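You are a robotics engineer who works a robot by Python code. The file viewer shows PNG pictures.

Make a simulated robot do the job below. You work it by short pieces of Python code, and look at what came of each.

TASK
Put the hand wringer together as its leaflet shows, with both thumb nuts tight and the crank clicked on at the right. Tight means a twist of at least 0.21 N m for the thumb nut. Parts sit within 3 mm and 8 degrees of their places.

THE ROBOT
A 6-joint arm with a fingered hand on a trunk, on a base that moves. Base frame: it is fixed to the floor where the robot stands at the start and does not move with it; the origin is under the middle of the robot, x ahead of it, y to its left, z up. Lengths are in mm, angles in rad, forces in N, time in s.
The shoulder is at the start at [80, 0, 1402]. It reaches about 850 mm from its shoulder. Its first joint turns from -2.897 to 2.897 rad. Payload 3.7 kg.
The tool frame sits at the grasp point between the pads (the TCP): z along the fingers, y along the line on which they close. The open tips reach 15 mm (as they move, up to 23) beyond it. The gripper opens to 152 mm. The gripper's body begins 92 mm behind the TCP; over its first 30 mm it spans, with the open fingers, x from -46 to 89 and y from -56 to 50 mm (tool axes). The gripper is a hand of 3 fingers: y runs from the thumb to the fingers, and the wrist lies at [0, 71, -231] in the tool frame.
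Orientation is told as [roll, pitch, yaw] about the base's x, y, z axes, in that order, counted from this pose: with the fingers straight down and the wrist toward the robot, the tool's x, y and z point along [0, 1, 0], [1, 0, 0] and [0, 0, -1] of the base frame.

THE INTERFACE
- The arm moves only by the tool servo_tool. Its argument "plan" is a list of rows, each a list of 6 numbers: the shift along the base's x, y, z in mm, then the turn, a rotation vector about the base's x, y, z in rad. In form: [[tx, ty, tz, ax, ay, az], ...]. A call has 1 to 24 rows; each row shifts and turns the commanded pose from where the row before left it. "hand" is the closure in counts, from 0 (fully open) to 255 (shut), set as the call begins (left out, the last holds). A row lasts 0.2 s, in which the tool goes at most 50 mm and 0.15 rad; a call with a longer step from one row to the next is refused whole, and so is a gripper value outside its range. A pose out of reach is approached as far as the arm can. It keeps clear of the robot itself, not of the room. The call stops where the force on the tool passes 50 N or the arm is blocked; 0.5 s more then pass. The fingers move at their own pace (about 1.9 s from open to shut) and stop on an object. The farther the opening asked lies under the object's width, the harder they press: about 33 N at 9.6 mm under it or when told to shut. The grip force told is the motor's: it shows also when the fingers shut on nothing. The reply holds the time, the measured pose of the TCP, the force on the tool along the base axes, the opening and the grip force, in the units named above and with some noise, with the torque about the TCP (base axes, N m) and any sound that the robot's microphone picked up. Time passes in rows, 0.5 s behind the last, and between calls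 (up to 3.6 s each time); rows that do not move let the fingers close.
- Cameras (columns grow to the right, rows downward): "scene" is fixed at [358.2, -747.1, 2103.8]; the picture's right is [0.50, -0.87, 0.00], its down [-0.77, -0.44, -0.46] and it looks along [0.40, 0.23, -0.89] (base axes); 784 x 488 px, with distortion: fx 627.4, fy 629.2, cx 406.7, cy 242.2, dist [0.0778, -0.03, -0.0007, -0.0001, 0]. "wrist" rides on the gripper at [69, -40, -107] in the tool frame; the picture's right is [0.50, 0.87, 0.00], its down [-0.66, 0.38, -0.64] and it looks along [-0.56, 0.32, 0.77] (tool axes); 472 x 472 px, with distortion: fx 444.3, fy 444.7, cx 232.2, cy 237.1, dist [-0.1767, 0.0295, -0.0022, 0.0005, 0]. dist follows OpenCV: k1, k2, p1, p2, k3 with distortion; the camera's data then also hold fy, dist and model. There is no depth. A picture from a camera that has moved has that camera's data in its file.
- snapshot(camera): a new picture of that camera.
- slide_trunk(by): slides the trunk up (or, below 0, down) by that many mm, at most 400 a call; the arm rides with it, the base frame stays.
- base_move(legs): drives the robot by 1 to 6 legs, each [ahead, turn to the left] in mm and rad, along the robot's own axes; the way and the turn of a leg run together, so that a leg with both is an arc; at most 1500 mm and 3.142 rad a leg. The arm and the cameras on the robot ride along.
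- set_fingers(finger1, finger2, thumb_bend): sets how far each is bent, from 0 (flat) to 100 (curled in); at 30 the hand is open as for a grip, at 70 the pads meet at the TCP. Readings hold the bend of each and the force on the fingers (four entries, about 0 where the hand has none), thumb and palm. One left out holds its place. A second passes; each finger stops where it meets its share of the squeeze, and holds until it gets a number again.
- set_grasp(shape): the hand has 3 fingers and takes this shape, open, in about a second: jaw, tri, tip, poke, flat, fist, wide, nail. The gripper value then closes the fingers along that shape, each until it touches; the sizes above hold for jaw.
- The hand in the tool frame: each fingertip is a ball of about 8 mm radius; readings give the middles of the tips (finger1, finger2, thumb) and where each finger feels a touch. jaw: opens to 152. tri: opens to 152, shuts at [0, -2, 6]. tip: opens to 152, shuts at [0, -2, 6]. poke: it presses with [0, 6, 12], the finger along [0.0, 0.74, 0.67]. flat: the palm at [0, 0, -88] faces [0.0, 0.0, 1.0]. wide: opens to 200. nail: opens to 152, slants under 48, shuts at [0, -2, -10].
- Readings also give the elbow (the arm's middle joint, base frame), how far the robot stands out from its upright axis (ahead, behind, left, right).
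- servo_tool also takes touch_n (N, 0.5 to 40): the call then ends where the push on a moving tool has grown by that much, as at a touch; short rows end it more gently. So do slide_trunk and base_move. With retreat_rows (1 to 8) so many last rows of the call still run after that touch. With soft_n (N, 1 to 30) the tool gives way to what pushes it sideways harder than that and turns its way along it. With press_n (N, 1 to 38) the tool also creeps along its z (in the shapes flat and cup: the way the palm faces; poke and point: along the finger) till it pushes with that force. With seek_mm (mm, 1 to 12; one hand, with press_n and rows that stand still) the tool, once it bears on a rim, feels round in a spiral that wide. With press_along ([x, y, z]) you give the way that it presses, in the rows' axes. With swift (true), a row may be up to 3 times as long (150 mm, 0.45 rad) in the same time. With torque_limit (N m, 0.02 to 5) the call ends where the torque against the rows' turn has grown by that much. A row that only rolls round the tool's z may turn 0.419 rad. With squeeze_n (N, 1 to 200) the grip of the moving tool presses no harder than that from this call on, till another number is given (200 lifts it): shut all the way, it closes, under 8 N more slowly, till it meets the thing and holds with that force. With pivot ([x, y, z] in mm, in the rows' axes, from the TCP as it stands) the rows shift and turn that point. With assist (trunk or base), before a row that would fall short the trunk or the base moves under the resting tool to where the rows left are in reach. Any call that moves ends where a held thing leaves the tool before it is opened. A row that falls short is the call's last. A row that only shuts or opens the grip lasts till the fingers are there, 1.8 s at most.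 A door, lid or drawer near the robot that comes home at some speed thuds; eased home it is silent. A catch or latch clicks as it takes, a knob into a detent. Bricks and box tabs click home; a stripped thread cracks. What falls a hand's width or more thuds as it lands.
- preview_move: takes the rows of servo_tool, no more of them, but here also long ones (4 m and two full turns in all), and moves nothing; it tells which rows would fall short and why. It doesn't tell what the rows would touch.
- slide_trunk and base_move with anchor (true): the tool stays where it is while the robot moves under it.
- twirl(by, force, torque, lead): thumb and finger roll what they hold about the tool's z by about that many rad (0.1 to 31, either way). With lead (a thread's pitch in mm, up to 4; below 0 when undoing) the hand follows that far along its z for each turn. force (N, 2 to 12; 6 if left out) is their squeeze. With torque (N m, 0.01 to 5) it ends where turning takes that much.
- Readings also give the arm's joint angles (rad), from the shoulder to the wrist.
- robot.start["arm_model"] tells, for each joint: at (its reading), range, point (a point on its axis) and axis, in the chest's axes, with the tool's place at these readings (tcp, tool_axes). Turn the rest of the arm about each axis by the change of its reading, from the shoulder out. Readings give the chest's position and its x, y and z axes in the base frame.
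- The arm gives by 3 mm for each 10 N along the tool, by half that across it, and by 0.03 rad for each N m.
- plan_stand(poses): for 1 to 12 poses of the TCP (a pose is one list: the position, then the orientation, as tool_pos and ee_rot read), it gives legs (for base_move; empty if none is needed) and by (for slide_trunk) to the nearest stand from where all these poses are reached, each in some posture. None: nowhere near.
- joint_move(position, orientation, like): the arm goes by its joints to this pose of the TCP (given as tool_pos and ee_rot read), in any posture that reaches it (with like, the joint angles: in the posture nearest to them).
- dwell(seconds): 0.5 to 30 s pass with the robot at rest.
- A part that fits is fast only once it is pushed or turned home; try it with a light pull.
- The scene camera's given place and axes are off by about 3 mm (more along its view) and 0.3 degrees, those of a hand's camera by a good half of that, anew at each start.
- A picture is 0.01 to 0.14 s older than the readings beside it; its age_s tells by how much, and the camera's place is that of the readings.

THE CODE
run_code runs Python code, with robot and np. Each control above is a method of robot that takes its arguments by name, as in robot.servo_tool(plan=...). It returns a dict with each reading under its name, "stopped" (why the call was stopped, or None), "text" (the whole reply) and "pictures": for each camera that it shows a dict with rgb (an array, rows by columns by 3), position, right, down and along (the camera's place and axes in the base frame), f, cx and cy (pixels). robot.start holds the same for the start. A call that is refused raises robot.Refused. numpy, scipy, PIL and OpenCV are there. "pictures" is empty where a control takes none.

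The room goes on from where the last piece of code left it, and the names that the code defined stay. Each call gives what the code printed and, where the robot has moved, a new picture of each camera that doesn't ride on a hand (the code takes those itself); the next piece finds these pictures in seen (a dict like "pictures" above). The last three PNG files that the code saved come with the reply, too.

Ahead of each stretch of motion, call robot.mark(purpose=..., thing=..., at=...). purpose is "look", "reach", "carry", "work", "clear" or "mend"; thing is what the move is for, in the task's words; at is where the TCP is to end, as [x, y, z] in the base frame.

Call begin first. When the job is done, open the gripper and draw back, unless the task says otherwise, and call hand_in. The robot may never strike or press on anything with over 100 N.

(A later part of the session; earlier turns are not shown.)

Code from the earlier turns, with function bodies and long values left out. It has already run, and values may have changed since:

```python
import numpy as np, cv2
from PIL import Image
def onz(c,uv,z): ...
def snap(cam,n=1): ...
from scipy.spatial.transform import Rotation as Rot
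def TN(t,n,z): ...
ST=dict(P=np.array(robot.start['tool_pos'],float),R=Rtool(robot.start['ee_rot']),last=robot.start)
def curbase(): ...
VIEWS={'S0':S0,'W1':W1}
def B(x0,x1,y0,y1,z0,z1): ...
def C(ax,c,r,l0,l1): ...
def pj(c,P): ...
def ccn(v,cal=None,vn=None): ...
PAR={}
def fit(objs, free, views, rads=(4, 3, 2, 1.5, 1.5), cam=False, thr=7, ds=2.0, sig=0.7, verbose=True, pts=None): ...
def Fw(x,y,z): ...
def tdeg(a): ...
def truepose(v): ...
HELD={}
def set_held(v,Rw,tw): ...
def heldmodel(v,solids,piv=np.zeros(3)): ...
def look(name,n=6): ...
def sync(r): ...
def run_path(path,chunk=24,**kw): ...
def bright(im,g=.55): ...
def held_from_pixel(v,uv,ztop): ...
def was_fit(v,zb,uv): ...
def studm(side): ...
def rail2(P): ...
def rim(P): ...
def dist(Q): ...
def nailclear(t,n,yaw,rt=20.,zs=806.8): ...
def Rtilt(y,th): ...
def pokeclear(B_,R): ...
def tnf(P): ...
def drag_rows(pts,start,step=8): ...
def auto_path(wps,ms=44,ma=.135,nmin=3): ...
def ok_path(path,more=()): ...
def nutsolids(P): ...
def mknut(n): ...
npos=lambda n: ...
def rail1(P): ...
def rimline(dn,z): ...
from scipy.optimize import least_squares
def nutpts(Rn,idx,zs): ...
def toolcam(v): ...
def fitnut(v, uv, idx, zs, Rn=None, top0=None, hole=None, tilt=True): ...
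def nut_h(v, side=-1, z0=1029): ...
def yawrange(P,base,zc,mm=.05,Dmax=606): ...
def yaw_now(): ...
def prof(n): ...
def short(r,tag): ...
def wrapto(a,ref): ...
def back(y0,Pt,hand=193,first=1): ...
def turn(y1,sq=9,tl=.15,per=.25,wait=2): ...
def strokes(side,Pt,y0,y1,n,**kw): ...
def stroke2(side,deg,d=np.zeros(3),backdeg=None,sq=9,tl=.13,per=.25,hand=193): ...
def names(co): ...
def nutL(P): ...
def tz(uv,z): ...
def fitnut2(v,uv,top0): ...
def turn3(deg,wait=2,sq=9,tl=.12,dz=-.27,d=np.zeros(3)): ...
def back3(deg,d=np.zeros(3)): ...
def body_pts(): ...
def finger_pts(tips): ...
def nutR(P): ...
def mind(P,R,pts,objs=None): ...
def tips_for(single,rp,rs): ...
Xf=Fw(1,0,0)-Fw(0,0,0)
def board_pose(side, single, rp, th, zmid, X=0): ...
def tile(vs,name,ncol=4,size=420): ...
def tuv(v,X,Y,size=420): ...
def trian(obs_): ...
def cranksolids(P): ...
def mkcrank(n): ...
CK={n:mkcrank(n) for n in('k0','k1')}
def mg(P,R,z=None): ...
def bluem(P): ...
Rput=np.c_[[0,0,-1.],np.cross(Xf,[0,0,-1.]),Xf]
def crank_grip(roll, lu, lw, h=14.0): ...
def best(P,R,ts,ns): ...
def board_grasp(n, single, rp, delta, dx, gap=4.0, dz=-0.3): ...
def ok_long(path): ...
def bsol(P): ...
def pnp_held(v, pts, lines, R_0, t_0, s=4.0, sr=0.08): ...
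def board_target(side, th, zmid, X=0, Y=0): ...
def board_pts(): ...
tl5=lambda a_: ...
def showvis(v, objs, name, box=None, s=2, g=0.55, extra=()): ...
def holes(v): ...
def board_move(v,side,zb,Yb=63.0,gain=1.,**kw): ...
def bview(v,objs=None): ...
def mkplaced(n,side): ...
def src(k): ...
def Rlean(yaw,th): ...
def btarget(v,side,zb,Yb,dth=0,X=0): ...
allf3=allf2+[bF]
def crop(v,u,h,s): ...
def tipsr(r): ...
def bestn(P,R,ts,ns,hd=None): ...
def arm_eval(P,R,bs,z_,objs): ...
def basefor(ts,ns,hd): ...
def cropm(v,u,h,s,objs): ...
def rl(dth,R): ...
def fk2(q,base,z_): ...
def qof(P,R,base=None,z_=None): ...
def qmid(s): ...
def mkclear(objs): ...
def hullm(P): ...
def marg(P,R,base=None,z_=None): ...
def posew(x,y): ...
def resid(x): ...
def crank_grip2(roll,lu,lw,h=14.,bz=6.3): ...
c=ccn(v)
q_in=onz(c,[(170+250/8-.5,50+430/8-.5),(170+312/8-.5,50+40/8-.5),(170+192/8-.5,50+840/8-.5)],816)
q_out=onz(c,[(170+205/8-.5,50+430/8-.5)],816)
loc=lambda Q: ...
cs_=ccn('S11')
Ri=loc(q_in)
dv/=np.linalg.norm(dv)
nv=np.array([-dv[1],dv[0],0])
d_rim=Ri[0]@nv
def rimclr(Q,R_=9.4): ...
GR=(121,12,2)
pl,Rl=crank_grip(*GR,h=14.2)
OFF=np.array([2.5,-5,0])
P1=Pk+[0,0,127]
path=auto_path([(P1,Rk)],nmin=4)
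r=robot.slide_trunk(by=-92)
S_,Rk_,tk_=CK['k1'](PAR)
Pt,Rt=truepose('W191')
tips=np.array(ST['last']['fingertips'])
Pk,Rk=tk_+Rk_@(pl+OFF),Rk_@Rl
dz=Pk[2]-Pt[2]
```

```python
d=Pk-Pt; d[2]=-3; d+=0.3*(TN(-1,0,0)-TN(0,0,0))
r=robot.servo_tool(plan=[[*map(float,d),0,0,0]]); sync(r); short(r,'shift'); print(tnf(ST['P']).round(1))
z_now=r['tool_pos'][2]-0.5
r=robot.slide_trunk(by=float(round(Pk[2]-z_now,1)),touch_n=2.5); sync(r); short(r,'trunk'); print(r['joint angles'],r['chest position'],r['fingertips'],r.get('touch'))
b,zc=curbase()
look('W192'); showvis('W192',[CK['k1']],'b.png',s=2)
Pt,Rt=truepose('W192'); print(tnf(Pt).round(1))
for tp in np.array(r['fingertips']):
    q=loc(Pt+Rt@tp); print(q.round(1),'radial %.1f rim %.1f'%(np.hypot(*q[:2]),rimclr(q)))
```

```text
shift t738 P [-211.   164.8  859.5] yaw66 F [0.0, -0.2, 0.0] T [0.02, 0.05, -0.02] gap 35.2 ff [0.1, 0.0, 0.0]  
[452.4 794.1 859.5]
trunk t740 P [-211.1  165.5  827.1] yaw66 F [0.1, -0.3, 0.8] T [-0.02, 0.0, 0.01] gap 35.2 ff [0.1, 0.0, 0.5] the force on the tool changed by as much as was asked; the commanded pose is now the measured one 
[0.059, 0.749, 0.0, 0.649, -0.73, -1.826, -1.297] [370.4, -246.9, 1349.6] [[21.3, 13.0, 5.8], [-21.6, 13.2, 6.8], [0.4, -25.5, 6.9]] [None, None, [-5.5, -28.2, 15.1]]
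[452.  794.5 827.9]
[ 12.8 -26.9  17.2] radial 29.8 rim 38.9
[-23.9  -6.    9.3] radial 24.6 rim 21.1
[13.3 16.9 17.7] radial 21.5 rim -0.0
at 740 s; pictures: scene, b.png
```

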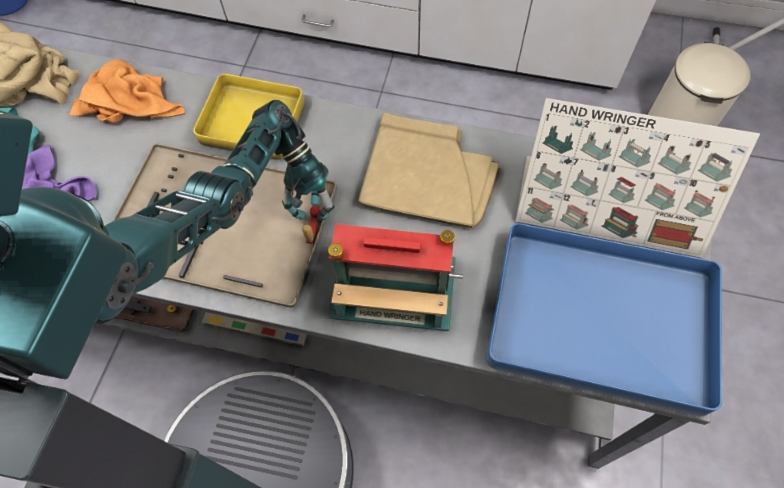

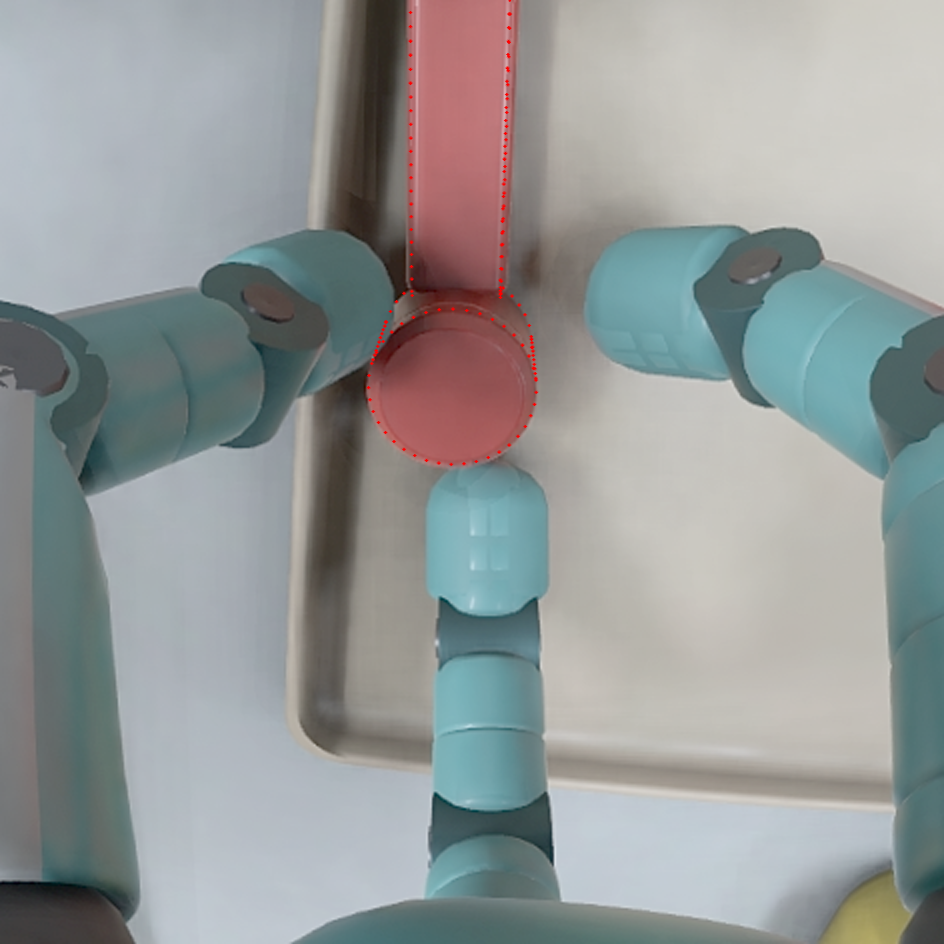

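```python
r=robot.servo_tool(plan=[[0]*6,[0,0,-1.0,0,0,0],[0]*6],hand=209); sync(r); short(r,'part'); print(r['fingertips'],r.get('touch'))
r=robot.servo_tool(plan=[[0]*6]*3,hand=255,squeeze_n=24); sync(r); short(r,'shut'); print(r['fingertips'],r.get('touch'),r['gripper_force'],r.get('mean force'))
look('W193')
fit([(CK['k1'],None)],{'k1x':5.,'k1y':5.,'k1a':.12},['W193'],rads=(24,16,10,6,3,2,1.5,1.2))
showvis('W193',[CK['k1']],'b.png',s=2)
```

```text
part t742 P [-211.   165.5  826.8] yaw66 F [-0.2, -0.1, 0.2] T [0.01, -0.05, -0.02] gap 30.8 ff [5.1, 6.7, 6.7]  
[[13.6, 8.5, 2.7], [-15.9, 8.7, 3.8], [0.1, -21.2, 5.0]] [[8.0, 5.0, 2.3], [-11.8, 5.0, 3.9], [-1.2, -16.2, 5.3]]
shut t743 P [-210.9  165.4  826.6] yaw66 F [0.7, 0.6, 0.5] T [-0.02, -0.02, 0.02] gap 30.7 ff [10.0, 12.4, 12.8]  
[[13.4, 8.3, 2.3], [-15.9, 8.7, 3.8], [0.0, -21.2, 4.2]] [[8.4, 5.3, 3.6], [-12.0, 4.3, 3.9], [-1.1, -16.3, 4.4]] 16.7 [-0.18, 0.14, 0.11]
n 48 median|r| 0.22 k1x=893.4(0.1) k1y=-194.8(0.1) k1a=-2.7515(0.0033)
at 743 s; pictures: scene, b.png
```

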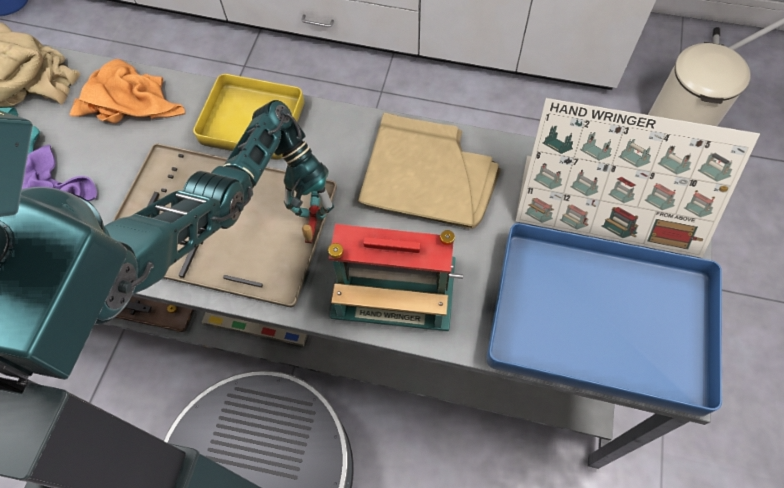

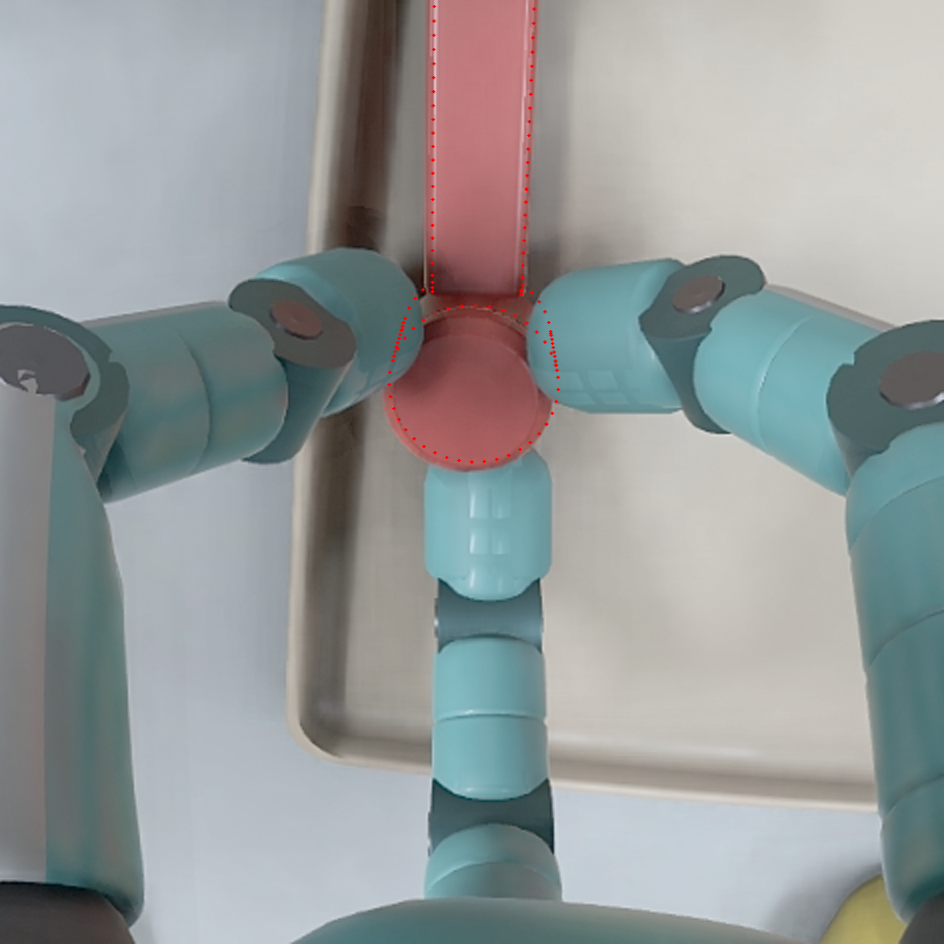

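```python
PAR.update(chc=17.9,crt=11.0)
def csol(P):
    L=P['cL']
    return [C(2,(0,0),P['cr'],0,P['chc']),C(2,(0,0),P['crt'],P['chh']-.05,P['chh']),B(P['cr']-2,L+P['ce'],-P['caw'],P['caw'],P['ca0'],P['ca1']),
            C(2,(L,0),P['chr'],P['ch1'],P['ch2']),C(2,(L,0),P['chr2'],P['ch3']-.3,P['ch3'])]
kbak={k:PAR[k] for k in('k1x','k1y','k1a')}
PAR.update(k1x=895.3,k1y=-197.3,k1a=-2.7492)
def ck2(P):
    S,R,t=CK['k1'](P); return csol(P),R,t
fit([(ck2,None)],{'k1x':2.,'k1y':2.,'k1a':.03,'cr':.5,'crt':.5,'caw':.5,'chc':.3,'chh':.3,'ca1':.3},['W190','W191','W192'],rads=(2.5,1.5,1.2,1.0),ds=1,thr=4,cam=False)
Image.fromarray(np.hstack([showvis(v,[ck2],None,box=(170,110,300,260),s=6) for v in('W191','W192')])).save('a.png')
PAR.update(kbak); S_,Rw,tw=ck2(PAR); set_held('W193',Rw,tw+[0,0,1.5]); print(HELD['t'].round(1))
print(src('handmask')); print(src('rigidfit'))
Image.fromarray(cv2.resize(bright(VIEWS['W193']['rgb'])[110:260,170:300],None,fx=7,fy=7,interpolation=cv2.INTER_CUBIC)).save('b.png')
```

```text
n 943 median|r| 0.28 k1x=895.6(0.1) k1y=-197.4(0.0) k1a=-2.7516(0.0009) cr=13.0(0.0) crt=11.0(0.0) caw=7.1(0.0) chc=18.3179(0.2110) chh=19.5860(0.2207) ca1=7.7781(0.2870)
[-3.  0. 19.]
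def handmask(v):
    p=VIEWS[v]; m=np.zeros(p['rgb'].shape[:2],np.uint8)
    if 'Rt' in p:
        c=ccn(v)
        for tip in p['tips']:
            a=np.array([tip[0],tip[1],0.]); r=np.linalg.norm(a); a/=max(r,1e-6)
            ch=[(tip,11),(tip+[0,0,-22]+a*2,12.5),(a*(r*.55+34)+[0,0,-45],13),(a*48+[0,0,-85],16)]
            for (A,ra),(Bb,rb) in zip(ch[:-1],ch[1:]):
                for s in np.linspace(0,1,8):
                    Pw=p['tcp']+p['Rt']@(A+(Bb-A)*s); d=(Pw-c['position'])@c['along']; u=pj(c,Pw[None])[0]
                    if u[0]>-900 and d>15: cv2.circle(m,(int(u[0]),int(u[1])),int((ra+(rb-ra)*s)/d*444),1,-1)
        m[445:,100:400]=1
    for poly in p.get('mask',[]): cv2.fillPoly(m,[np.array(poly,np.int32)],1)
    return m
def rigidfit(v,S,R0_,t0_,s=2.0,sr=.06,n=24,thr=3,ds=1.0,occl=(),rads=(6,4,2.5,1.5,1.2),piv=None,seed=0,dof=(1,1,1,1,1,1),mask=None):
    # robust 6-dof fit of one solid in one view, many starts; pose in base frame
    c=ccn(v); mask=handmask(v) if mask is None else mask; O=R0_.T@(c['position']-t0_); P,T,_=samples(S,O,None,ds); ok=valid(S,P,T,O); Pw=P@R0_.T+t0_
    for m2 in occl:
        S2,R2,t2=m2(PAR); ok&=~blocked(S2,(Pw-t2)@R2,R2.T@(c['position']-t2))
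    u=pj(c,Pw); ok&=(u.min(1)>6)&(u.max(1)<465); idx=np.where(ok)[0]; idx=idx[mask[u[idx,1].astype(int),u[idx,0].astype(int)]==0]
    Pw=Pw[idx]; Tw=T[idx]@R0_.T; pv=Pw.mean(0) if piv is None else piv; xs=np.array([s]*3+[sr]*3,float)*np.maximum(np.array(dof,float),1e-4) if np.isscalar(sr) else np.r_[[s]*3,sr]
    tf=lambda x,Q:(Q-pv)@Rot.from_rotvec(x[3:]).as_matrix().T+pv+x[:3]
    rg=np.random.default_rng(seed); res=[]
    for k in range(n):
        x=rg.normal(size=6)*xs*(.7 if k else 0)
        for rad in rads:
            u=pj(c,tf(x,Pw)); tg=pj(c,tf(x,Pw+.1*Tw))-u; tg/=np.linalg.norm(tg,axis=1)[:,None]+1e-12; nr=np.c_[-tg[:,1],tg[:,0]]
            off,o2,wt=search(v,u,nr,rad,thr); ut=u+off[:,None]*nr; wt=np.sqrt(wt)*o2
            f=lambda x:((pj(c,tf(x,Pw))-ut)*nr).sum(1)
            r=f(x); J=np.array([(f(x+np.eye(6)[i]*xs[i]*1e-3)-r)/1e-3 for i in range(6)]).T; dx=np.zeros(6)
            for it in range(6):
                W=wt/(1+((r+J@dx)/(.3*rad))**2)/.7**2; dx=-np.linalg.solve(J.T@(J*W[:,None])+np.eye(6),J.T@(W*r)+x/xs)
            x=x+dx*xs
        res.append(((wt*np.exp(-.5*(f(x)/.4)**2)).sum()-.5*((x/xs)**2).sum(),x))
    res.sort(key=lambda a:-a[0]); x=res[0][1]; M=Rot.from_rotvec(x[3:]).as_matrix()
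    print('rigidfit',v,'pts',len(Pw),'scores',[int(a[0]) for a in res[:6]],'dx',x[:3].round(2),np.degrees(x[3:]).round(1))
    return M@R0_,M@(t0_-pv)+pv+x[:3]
at 743 s; pictures: a.png, b.png
```

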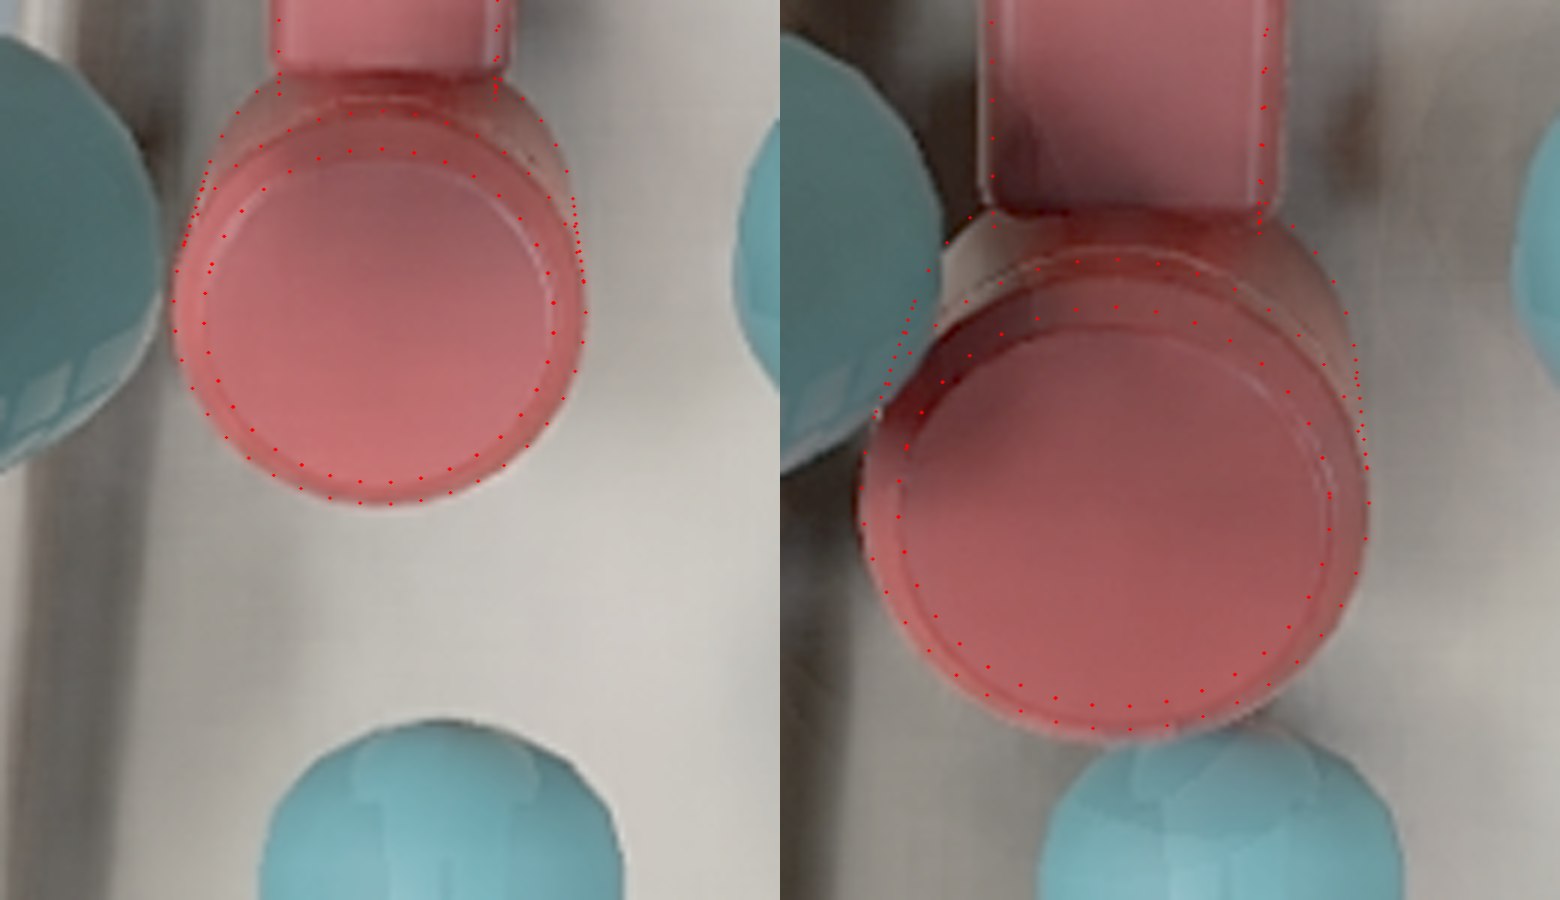

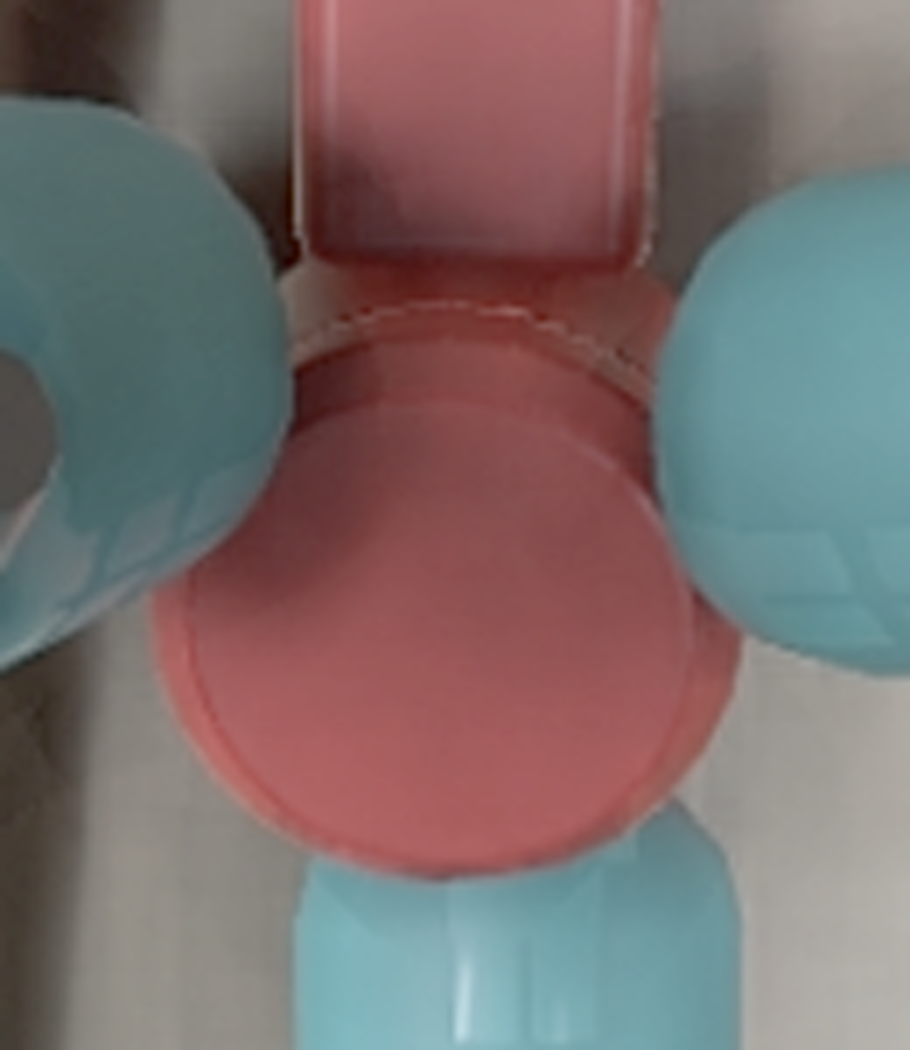

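```python
Pt,Rt=truepose('W193'); S_,Rk_,tk_=CK['k1'](PAR)
for tp in np.array(ST['last']['fingertips']): print(loc(Pt+Rt@tp).round(1))
robot.mark(purpose='reach',thing='crank',at=(ST['P']+[0,0,-2.5]).round().tolist())
r=robot.servo_tool(plan=[[0]*6]*5,hand=255,squeeze_n=3,press_n=8,press_along=[0,0,-1]); sync(r); short(r,'seat'); print(r['fingertips'],r.get('touch'),r['gripper_force'],r.get('mean force'))
look('W194'); Pt,Rt=truepose('W194')
for tp in np.array(ST['last']['fingertips']): print(loc(Pt+Rt@tp).round(1))
Image.fromarray(np.hstack([cv2.resize(bright(VIEWS[v]['rgb'])[110:260,170:300],None,fx=6,fy=6,interpolation=cv2.INTER_CUBIC) for v in('W193','W194')])).save('b.png')
```

```text
[  6.8 -15.8  19.4]
[-18.3  -1.8  13.2]
[ 9.6 16.6 19.2]
seat t744 P [-210.5  166.2  822.9] yaw66 F [0.1, 0.5, 4.7] T [-0.13, 0.02, -0.01] gap 31.5 ff [0.4, 2.0, 5.6]  
[[16.1, 9.4, 4.7], [-17.3, 9.8, 3.4], [0.2, -21.8, 5.4]] [[8.8, 4.9, 2.9], [-13.6, 4.7, 6.1], [-2.6, -20.7, 6.8]] 2.4 [0.41, 0.47, 3.5]
[  8.8 -17.6  12.7]
[-20.3  -1.6   8.7]
[10.1 17.4 13.6]
at 744 s; pictures: scene, b.png
```

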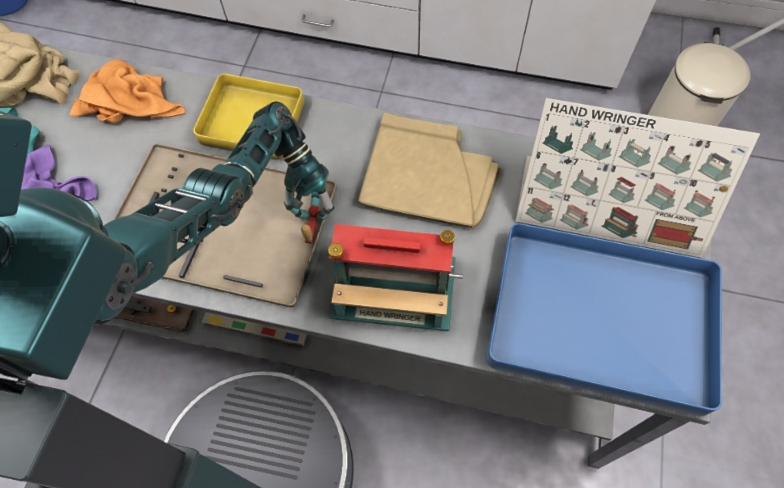

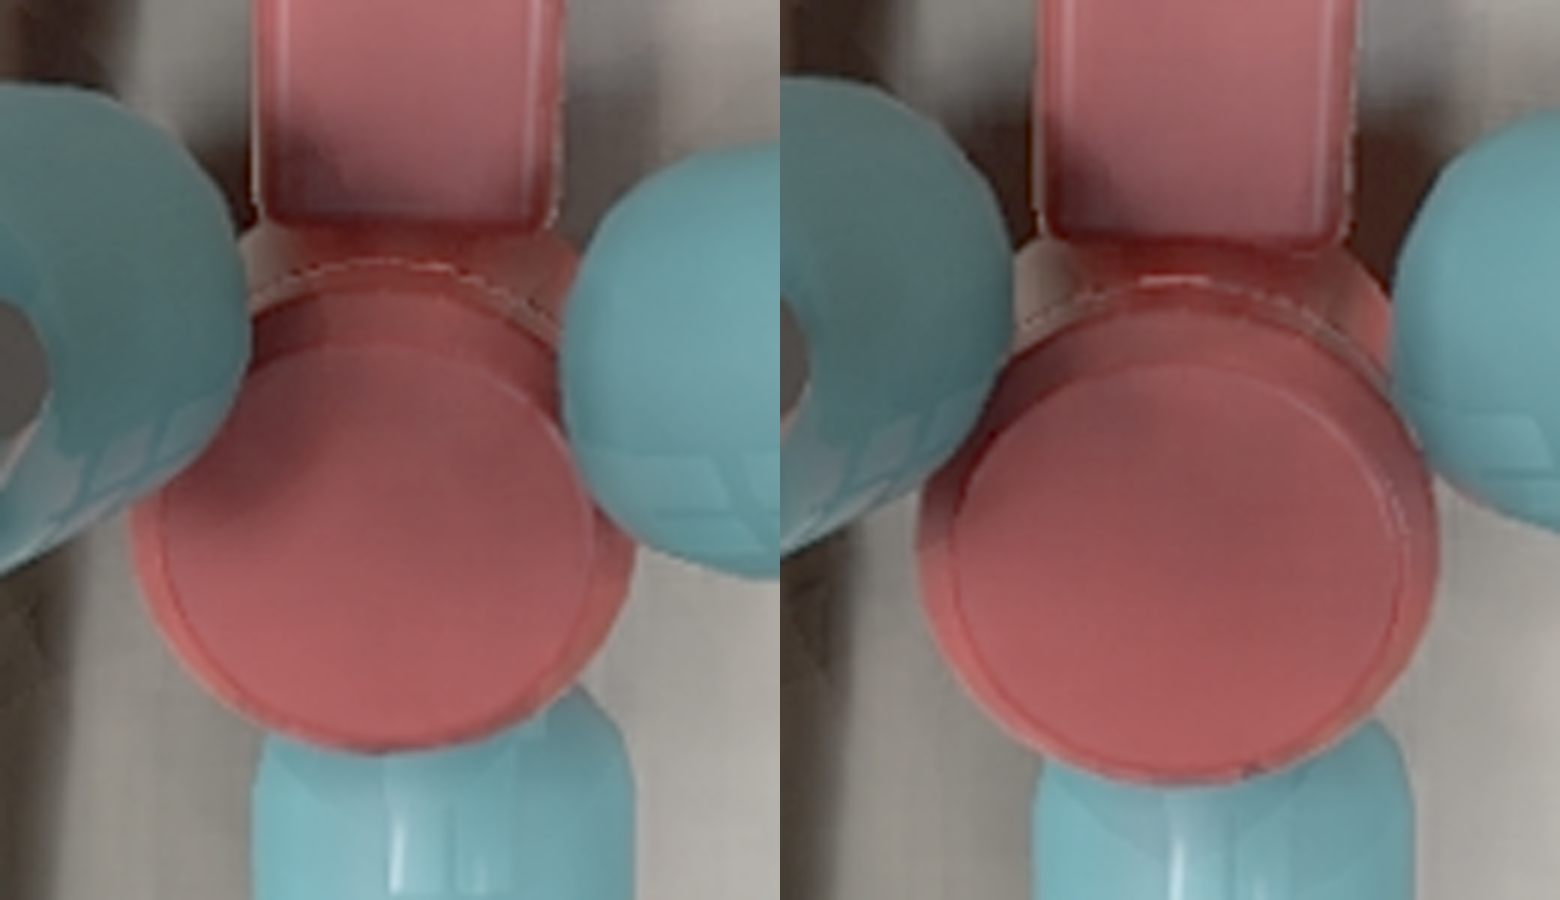

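```python
dl=0.5*(TN(-1,0,0)-TN(0,0,0))
r=robot.servo_tool(plan=[[float(dl[0]),float(dl[1]),0.9,0,0,0]]+[[0]*6]*4,hand=255,squeeze_n=24); sync(r); short(r,'shut'); print(r['fingertips'],r.get('touch'),r['gripper_force'],r.get('mean force'))
look('W195'); Pt,Rt=truepose('W195')
for tp in np.array(ST['last']['fingertips']): print(loc(Pt+Rt@tp).round(1))
Image.fromarray(np.hstack([cv2.resize(bright(VIEWS[v]['rgb'])[110:260,170:300],None,fx=6,fy=6,interpolation=cv2.INTER_CUBIC) for v in('W194','W195')])).save('b.png')
```

```text
shut t746 P [-209.8  165.6  821.6] yaw66 F [0.8, -0.6, 0.9] T [0.0, 0.0, 0.01] gap 30.9 ff [10.6, 12.0, 12.4]  
[[14.8, 7.1, 3.3], [-14.5, 8.5, 4.5], [-0.7, -21.3, 4.0]] [[9.5, 5.1, 1.1], [-12.4, 5.1, 4.8], [-0.5, -15.4, 2.6]] 17.0 [0.25, -0.08, 0.86]
[  8.4 -14.8  13.8]
[-17.2  -1.7   7.8]
[ 8.6 17.6 14.3]
at 746 s; pictures: scene, b.png
```

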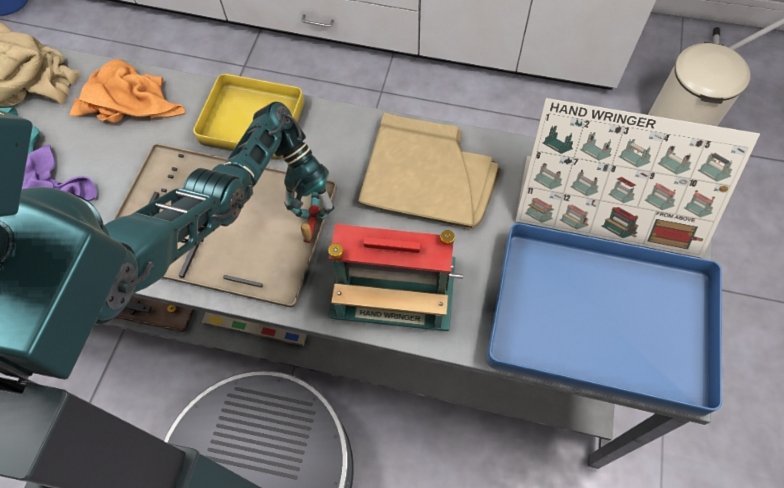

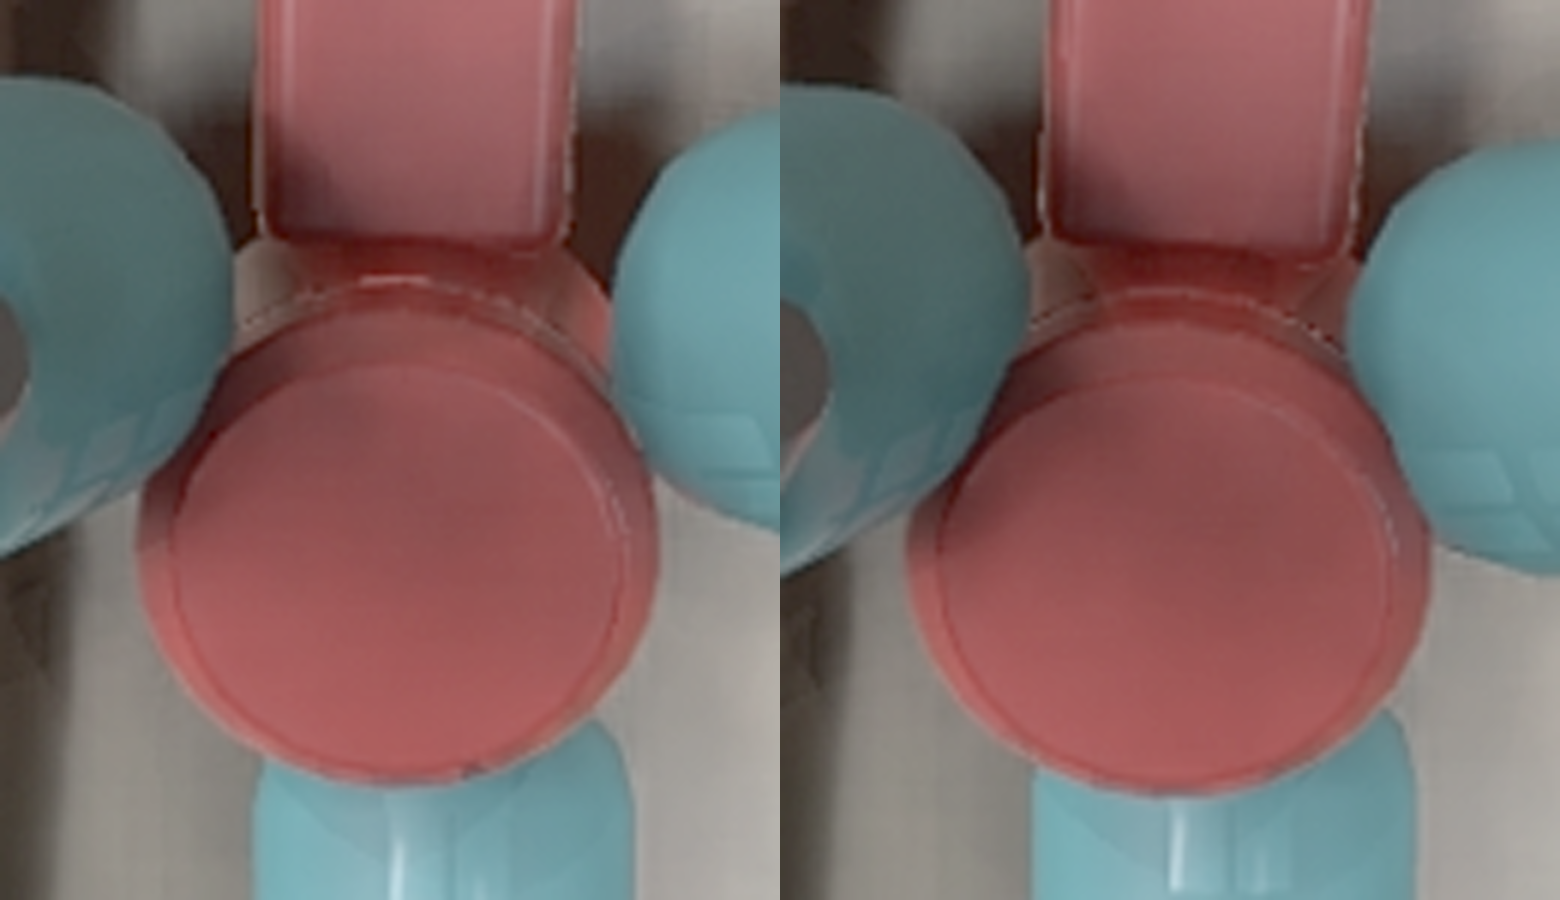

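```python
def U6(x,y,off=780): return (170+(x-off+.5)/6-.5,110+(y+.5)/6-.5)
PK={'W191':dict(top=[U6(*p,0) for p in [(205,320),(553,325),(380,158),(385,490)]],out=[U6(*p,0) for p in [(172,310),(587,315),(385,118),(385,507)]],seam=[U6(385,97,0)]),
    'W192':dict(top=[U6(*p) for p in [(903,515),(1335,520),(1115,325),(1125,722)]],out=[U6(*p) for p in [(862,500),(1369,500),(1115,277),(1125,742)]],seam=[U6(1115,245)]),
    'W195':dict(top=[U6(*p) for p in [(940,570),(1393,580),(1170,378),(1170,783)]],out=[U6(*p) for p in [(906,550),(1432,570),(1175,318),(1170,797)]],seam=[U6(1175,288)])}
def res_(x):
    out=[]
    for v,cxy in (('W191',x[0:2]),('W192',x[0:2]),('W195',x[2:4])):
        c=ccn(v)
        for key,r_,z_ in (('top',x[4],x[5]),('out',x[6],x[7]),('seam',x[6],x[8])):
            Q=onz(c,PK[v][key],z_); out+=list(np.linalg.norm(Q[:,:2]-cxy,axis=1)-r_)
    return np.array(out)
so=least_squares(res_,[895.5,-197.4,893.5,-195,11,826.3,13,824.4,821]); print(so.x.round(2),res_(so.x).round(2))
for v in ('W192','W195'):
    g=VIEWS[v]['rgb'].astype(float); red=g[:,:,0]-g[:,:,1]; E=[]
    for y in (4,30,60,90,120,135):
        rw=red[y-2:y+3,190:290].mean(0); th=(rw.max()*.5+np.median(np.r_[rw[:8],rw[-8:]])*.5); i=np.where(rw>th)[0]; l,r_=i[0],i[-1]
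        E.append((y,190+l-(rw[l]-th)/(rw[l]-rw[l-1]),190+r_+(rw[r_]-th)/(rw[r_]-rw[r_+1])))
    c=ccn(v); Lp=onz(c,[(l,y) for y,l,_ in E],813.5); Rp_=onz(c,[(r_,y) for y,_,r_ in E],813.5); mid=(Lp+Rp_)/2
    dv=np.linalg.svd(mid-mid.mean(0))[2][0]; dv*=np.sign(dv@(mid[0]-mid[-1])); nv_=np.array([-dv[1],dv[0],0])
    cxy=so.x[0:2] if v=='W192' else so.x[2:4]
    print(v,'angle',np.arctan2(dv[1],dv[0]).round(4),'width',((Lp-Rp_)@nv_).round(2),'axis off',((np.r_[cxy,0]-mid.mean(0))@nv_).round(2),'along',((mid-np.r_[cxy,0])@dv).round(0))
```

```text
[ 894.44 -197.57  894.33 -195.51   10.6   831.25   12.6   829.39  824.87] [ 0.09 -0.09  0.06  0.01  0.3   0.06 -0.01 -0.04  0.11 -0.24  0.24  0.02 -0.09  0.03 -0.02 -0.22  0.05 -0.05  0.13  0.06 -0.19 -0.01 -0.04  0.02  0.04 -0.17 -0.04]
W192 angle -2.7167 width [15.78 15.67 15.61 15.7  15.12 10.83] axis off 1.65 along [53. 46. 37. 28. 19. 14.]
W195 angle -2.7874 width [15.98 15.96 15.92 15.83 15.89 16.15] axis off 0.4 along [53. 46. 38. 30. 21. 16.]
at 746 s; pictures: none, as the robot has not moved
```

```python
f2=lambda y:res_(np.r_[y[:4],y[4],826.3,y[5],y[6],y[7]])
so=least_squares(f2,[895.5,-197.4,893.5,-195,11,13,824.4,821]); print(so.x.round(2),f2(so.x).round(2))
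cxy=so.x[2:4]; print('axis off',((np.r_[cxy,0]-mid.mean(0))@nv_).round(2))
am=mid[:5].mean(0)[:2]-cxy; print('angle via centre',np.arctan2(am[1],am[0]).round(4))
PAR.update(crt=float(so.x[4]),cr=float(so.x[5]),chc=float(so.x[6]-806.8),chh=19.5,caw=7.95,ca1=7.8,k1x=cxy[0],k1y=cxy[1],k1a=-2.787)
S_,Rw,tw=ck2(PAR); set_held('W195',Rw,tw); HC0=dict(R=HELD['R'].copy(),t=HELD['t'].copy()); print(HELD['t'].round(2),HELD['R'].T.round(3))
PAR.update({'h%d'%i:0 for i in range(6)})
showvis('W195',[heldmodel('W195',csol)],'a.png',box=(150,0,330,260),s=4)
def put_pose(X,Y=.5,z=901.3,roll=0.):
    Rc_=Rot.from_rotvec(np.radians(roll)*Xf).as_matrix()@Rput; R=Rc_@HELD['R'].T; return Fw(X,Y,z)-R@HELD['t'],R
for ro in (-8,0,8):
  for X_ in (152,132.5,128):
    Pp,Rp=put_pose(X_,roll=ro); d=mind(Pp,Rp,body_pts(),[bluem]); print(ro,X_,'clr',round(d[0],1),d[1].round(),'cam',tnf(Pp+Rp@[69,-40,-107]).round())
Pp,Rp=put_pose(140)
for ts in (800,850,900):
    bs=basefor(ts,242,b[2]-np.pi/2); print(ts,[(z_,)+tuple(np.round([e[0],e[3],e[4]],2)) for z_ in (1240,1280,1320,1350,1380,1410) for e in [arm_eval(Pp,Rp,bs,z_,[bluem])] if e])
```

```text
[ 896.28 -196.97  896.44 -194.73   11.01   13.08  824.46  819.74] [-0.01 -0.11  0.19 -0.26  0.18  0.03  0.14 -0.36  0.24 -0.18  0.21 -0.18  0.16  0.09 -0.05 -0.38  0.26 -0.22  0.18  0.11 -0.19  0.08  0.01  0.08  0.1  -0.14  0.02]
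axis off 0.41
angle via centre -2.7974
[-4.76  0.3  15.1 ] [[ 0.874 -0.442  0.2  ]
 [-0.458 -0.888  0.041]
 [ 0.159 -0.127 -0.979]]
-8 152 clr 14.3 [  69.  -40. -107.] cam [966. 669. 844.]
-8 132.5 clr 12.6 [  69.  -40. -107.] cam [947. 667. 844.]
-8 128 clr 8.2 [  69.  -40. -107.] cam [942. 666. 844.]
0 152 clr 13.4 [  69.  -40. -107.] cam [965. 677. 843.]
0 132.5 clr 11.8 [  69.  -40. -107.] cam [946. 675. 843.]
0 128 clr 7.3 [  69.  -40. -107.] cam [941. 674. 843.]
8 152 clr 13.5 [  69.  -40. -107.] cam [964. 685. 844.]
8 132.5 clr 11.0 [  69.  -40. -107.] cam [945. 683. 844.]
8 128 clr 6.5 [  69.  -40. -107.] cam [940. 683. 844.]
800 [(1240, np.float64(0.31), np.float64(522.4), np.float64(61.13)), (1280, np.float64(0.18), np.float64(543.63), np.float64(78.42)), (1320, np.float64(0.02), np.float64(566.88), np.float64(89.58)), (1350, np.float64(-0.12), np.float64(585.51), np.float64(93.11))]
850 [(1240, np.float64(0.4), np.float64(499.82), np.float64(54.79)), (1280, np.float64(0.27), np.float64(521.96), np.float64(72.31)), (1320, np.float64(0.13), np.float64(546.14), np.float64(86.52)), (1350, np.float64(0.01), np.float64(565.45), np.float64(90.43)), (1380, np.float64(-0.14), np.float64(585.66), np.float64(94.17))]
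900 [(1240, np.float64(0.49), np.float64(481.38), np.float64(50.68)), (1280, np.float64(0.36), np.float64(504.33), np.float64(68.06)), (1320, np.float64(0.22), np.float64(529.32), np.float64(82.66)), (1350, np.float64(0.1), np.float64(549.22), np.float64(88.68)), (1380, np.float64(-0.03), np.float64(570.01), np.float64(91.99)), (1410, np.float64(-0.07), np.float64(591.59), np.float64(95.75))]
at 746 s; pictures: a.png
```

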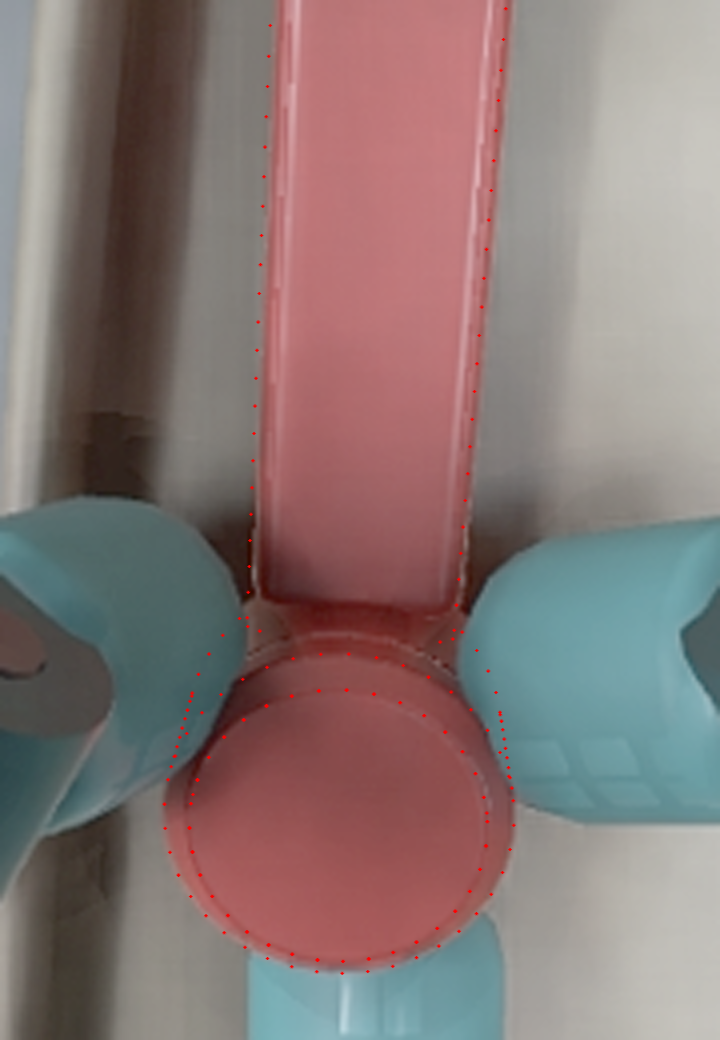

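```python
b,zc=curbase(); P0=ST['P'].copy(); Rs0=ST['R'].copy()
P1=P0+[0,0,25]+(TN(-3,-6,0)-TN(0,0,0)); path=auto_path([(P1,Rs0)],ms=9,nmin=4); print(mg(*path[-1])); assert ok_path(path)
robot.mark(purpose='carry',thing='crank',at=P1.round().tolist())
r=run_path(path+[path[-1]]*2); short(r,'lift'); print(r['fingertips'],r.get('touch'),r['gripper_force'],r.get('mean force'))
look('W196'); m=heldmodel('W196',csol)
Image.fromarray(np.hstack([showvis(v,[heldmodel(v,csol)],None,box=(150,0,330,260),s=4) for v in('W195','W196')])).save('a.png')
VIEWS['S12']=snap('scene',8); showvis('S12',[m],'b.png',box=(275,170,355,260),s=10,g=.8)
```

```text
m0.08 D579 q2 0.69 q6 -1.92 q7 -1.39
  row 24 err [-1.4  1.8  0.7] F [-0.9, -0.9, -0.8] fingers [16.2, 17.8, 0.0, 0.1, 19.3, 0.0] [[9.0, 4.1, 1.4], [-11.3, 4.9, 4.7], [-0.1, -15.3, 2.3]]
lift t748 P [-215.6  159.4  847.3] yaw66 F [-0.9, -0.9, -0.8] T [0.02, -0.01, -0.01] gap 30.4 ff [16.2, 17.8, 19.3]  
[[12.5, 7.5, 3.4], [-14.8, 8.6, 3.1], [0.4, -20.3, 3.6]] [[9.0, 4.1, 1.4], [-11.3, 4.9, 4.7], [-0.1, -15.3, 2.3]] 23.7 [-0.01, 0.02, -0.13]
at 748 s; pictures: scene, a.png, b.png
```

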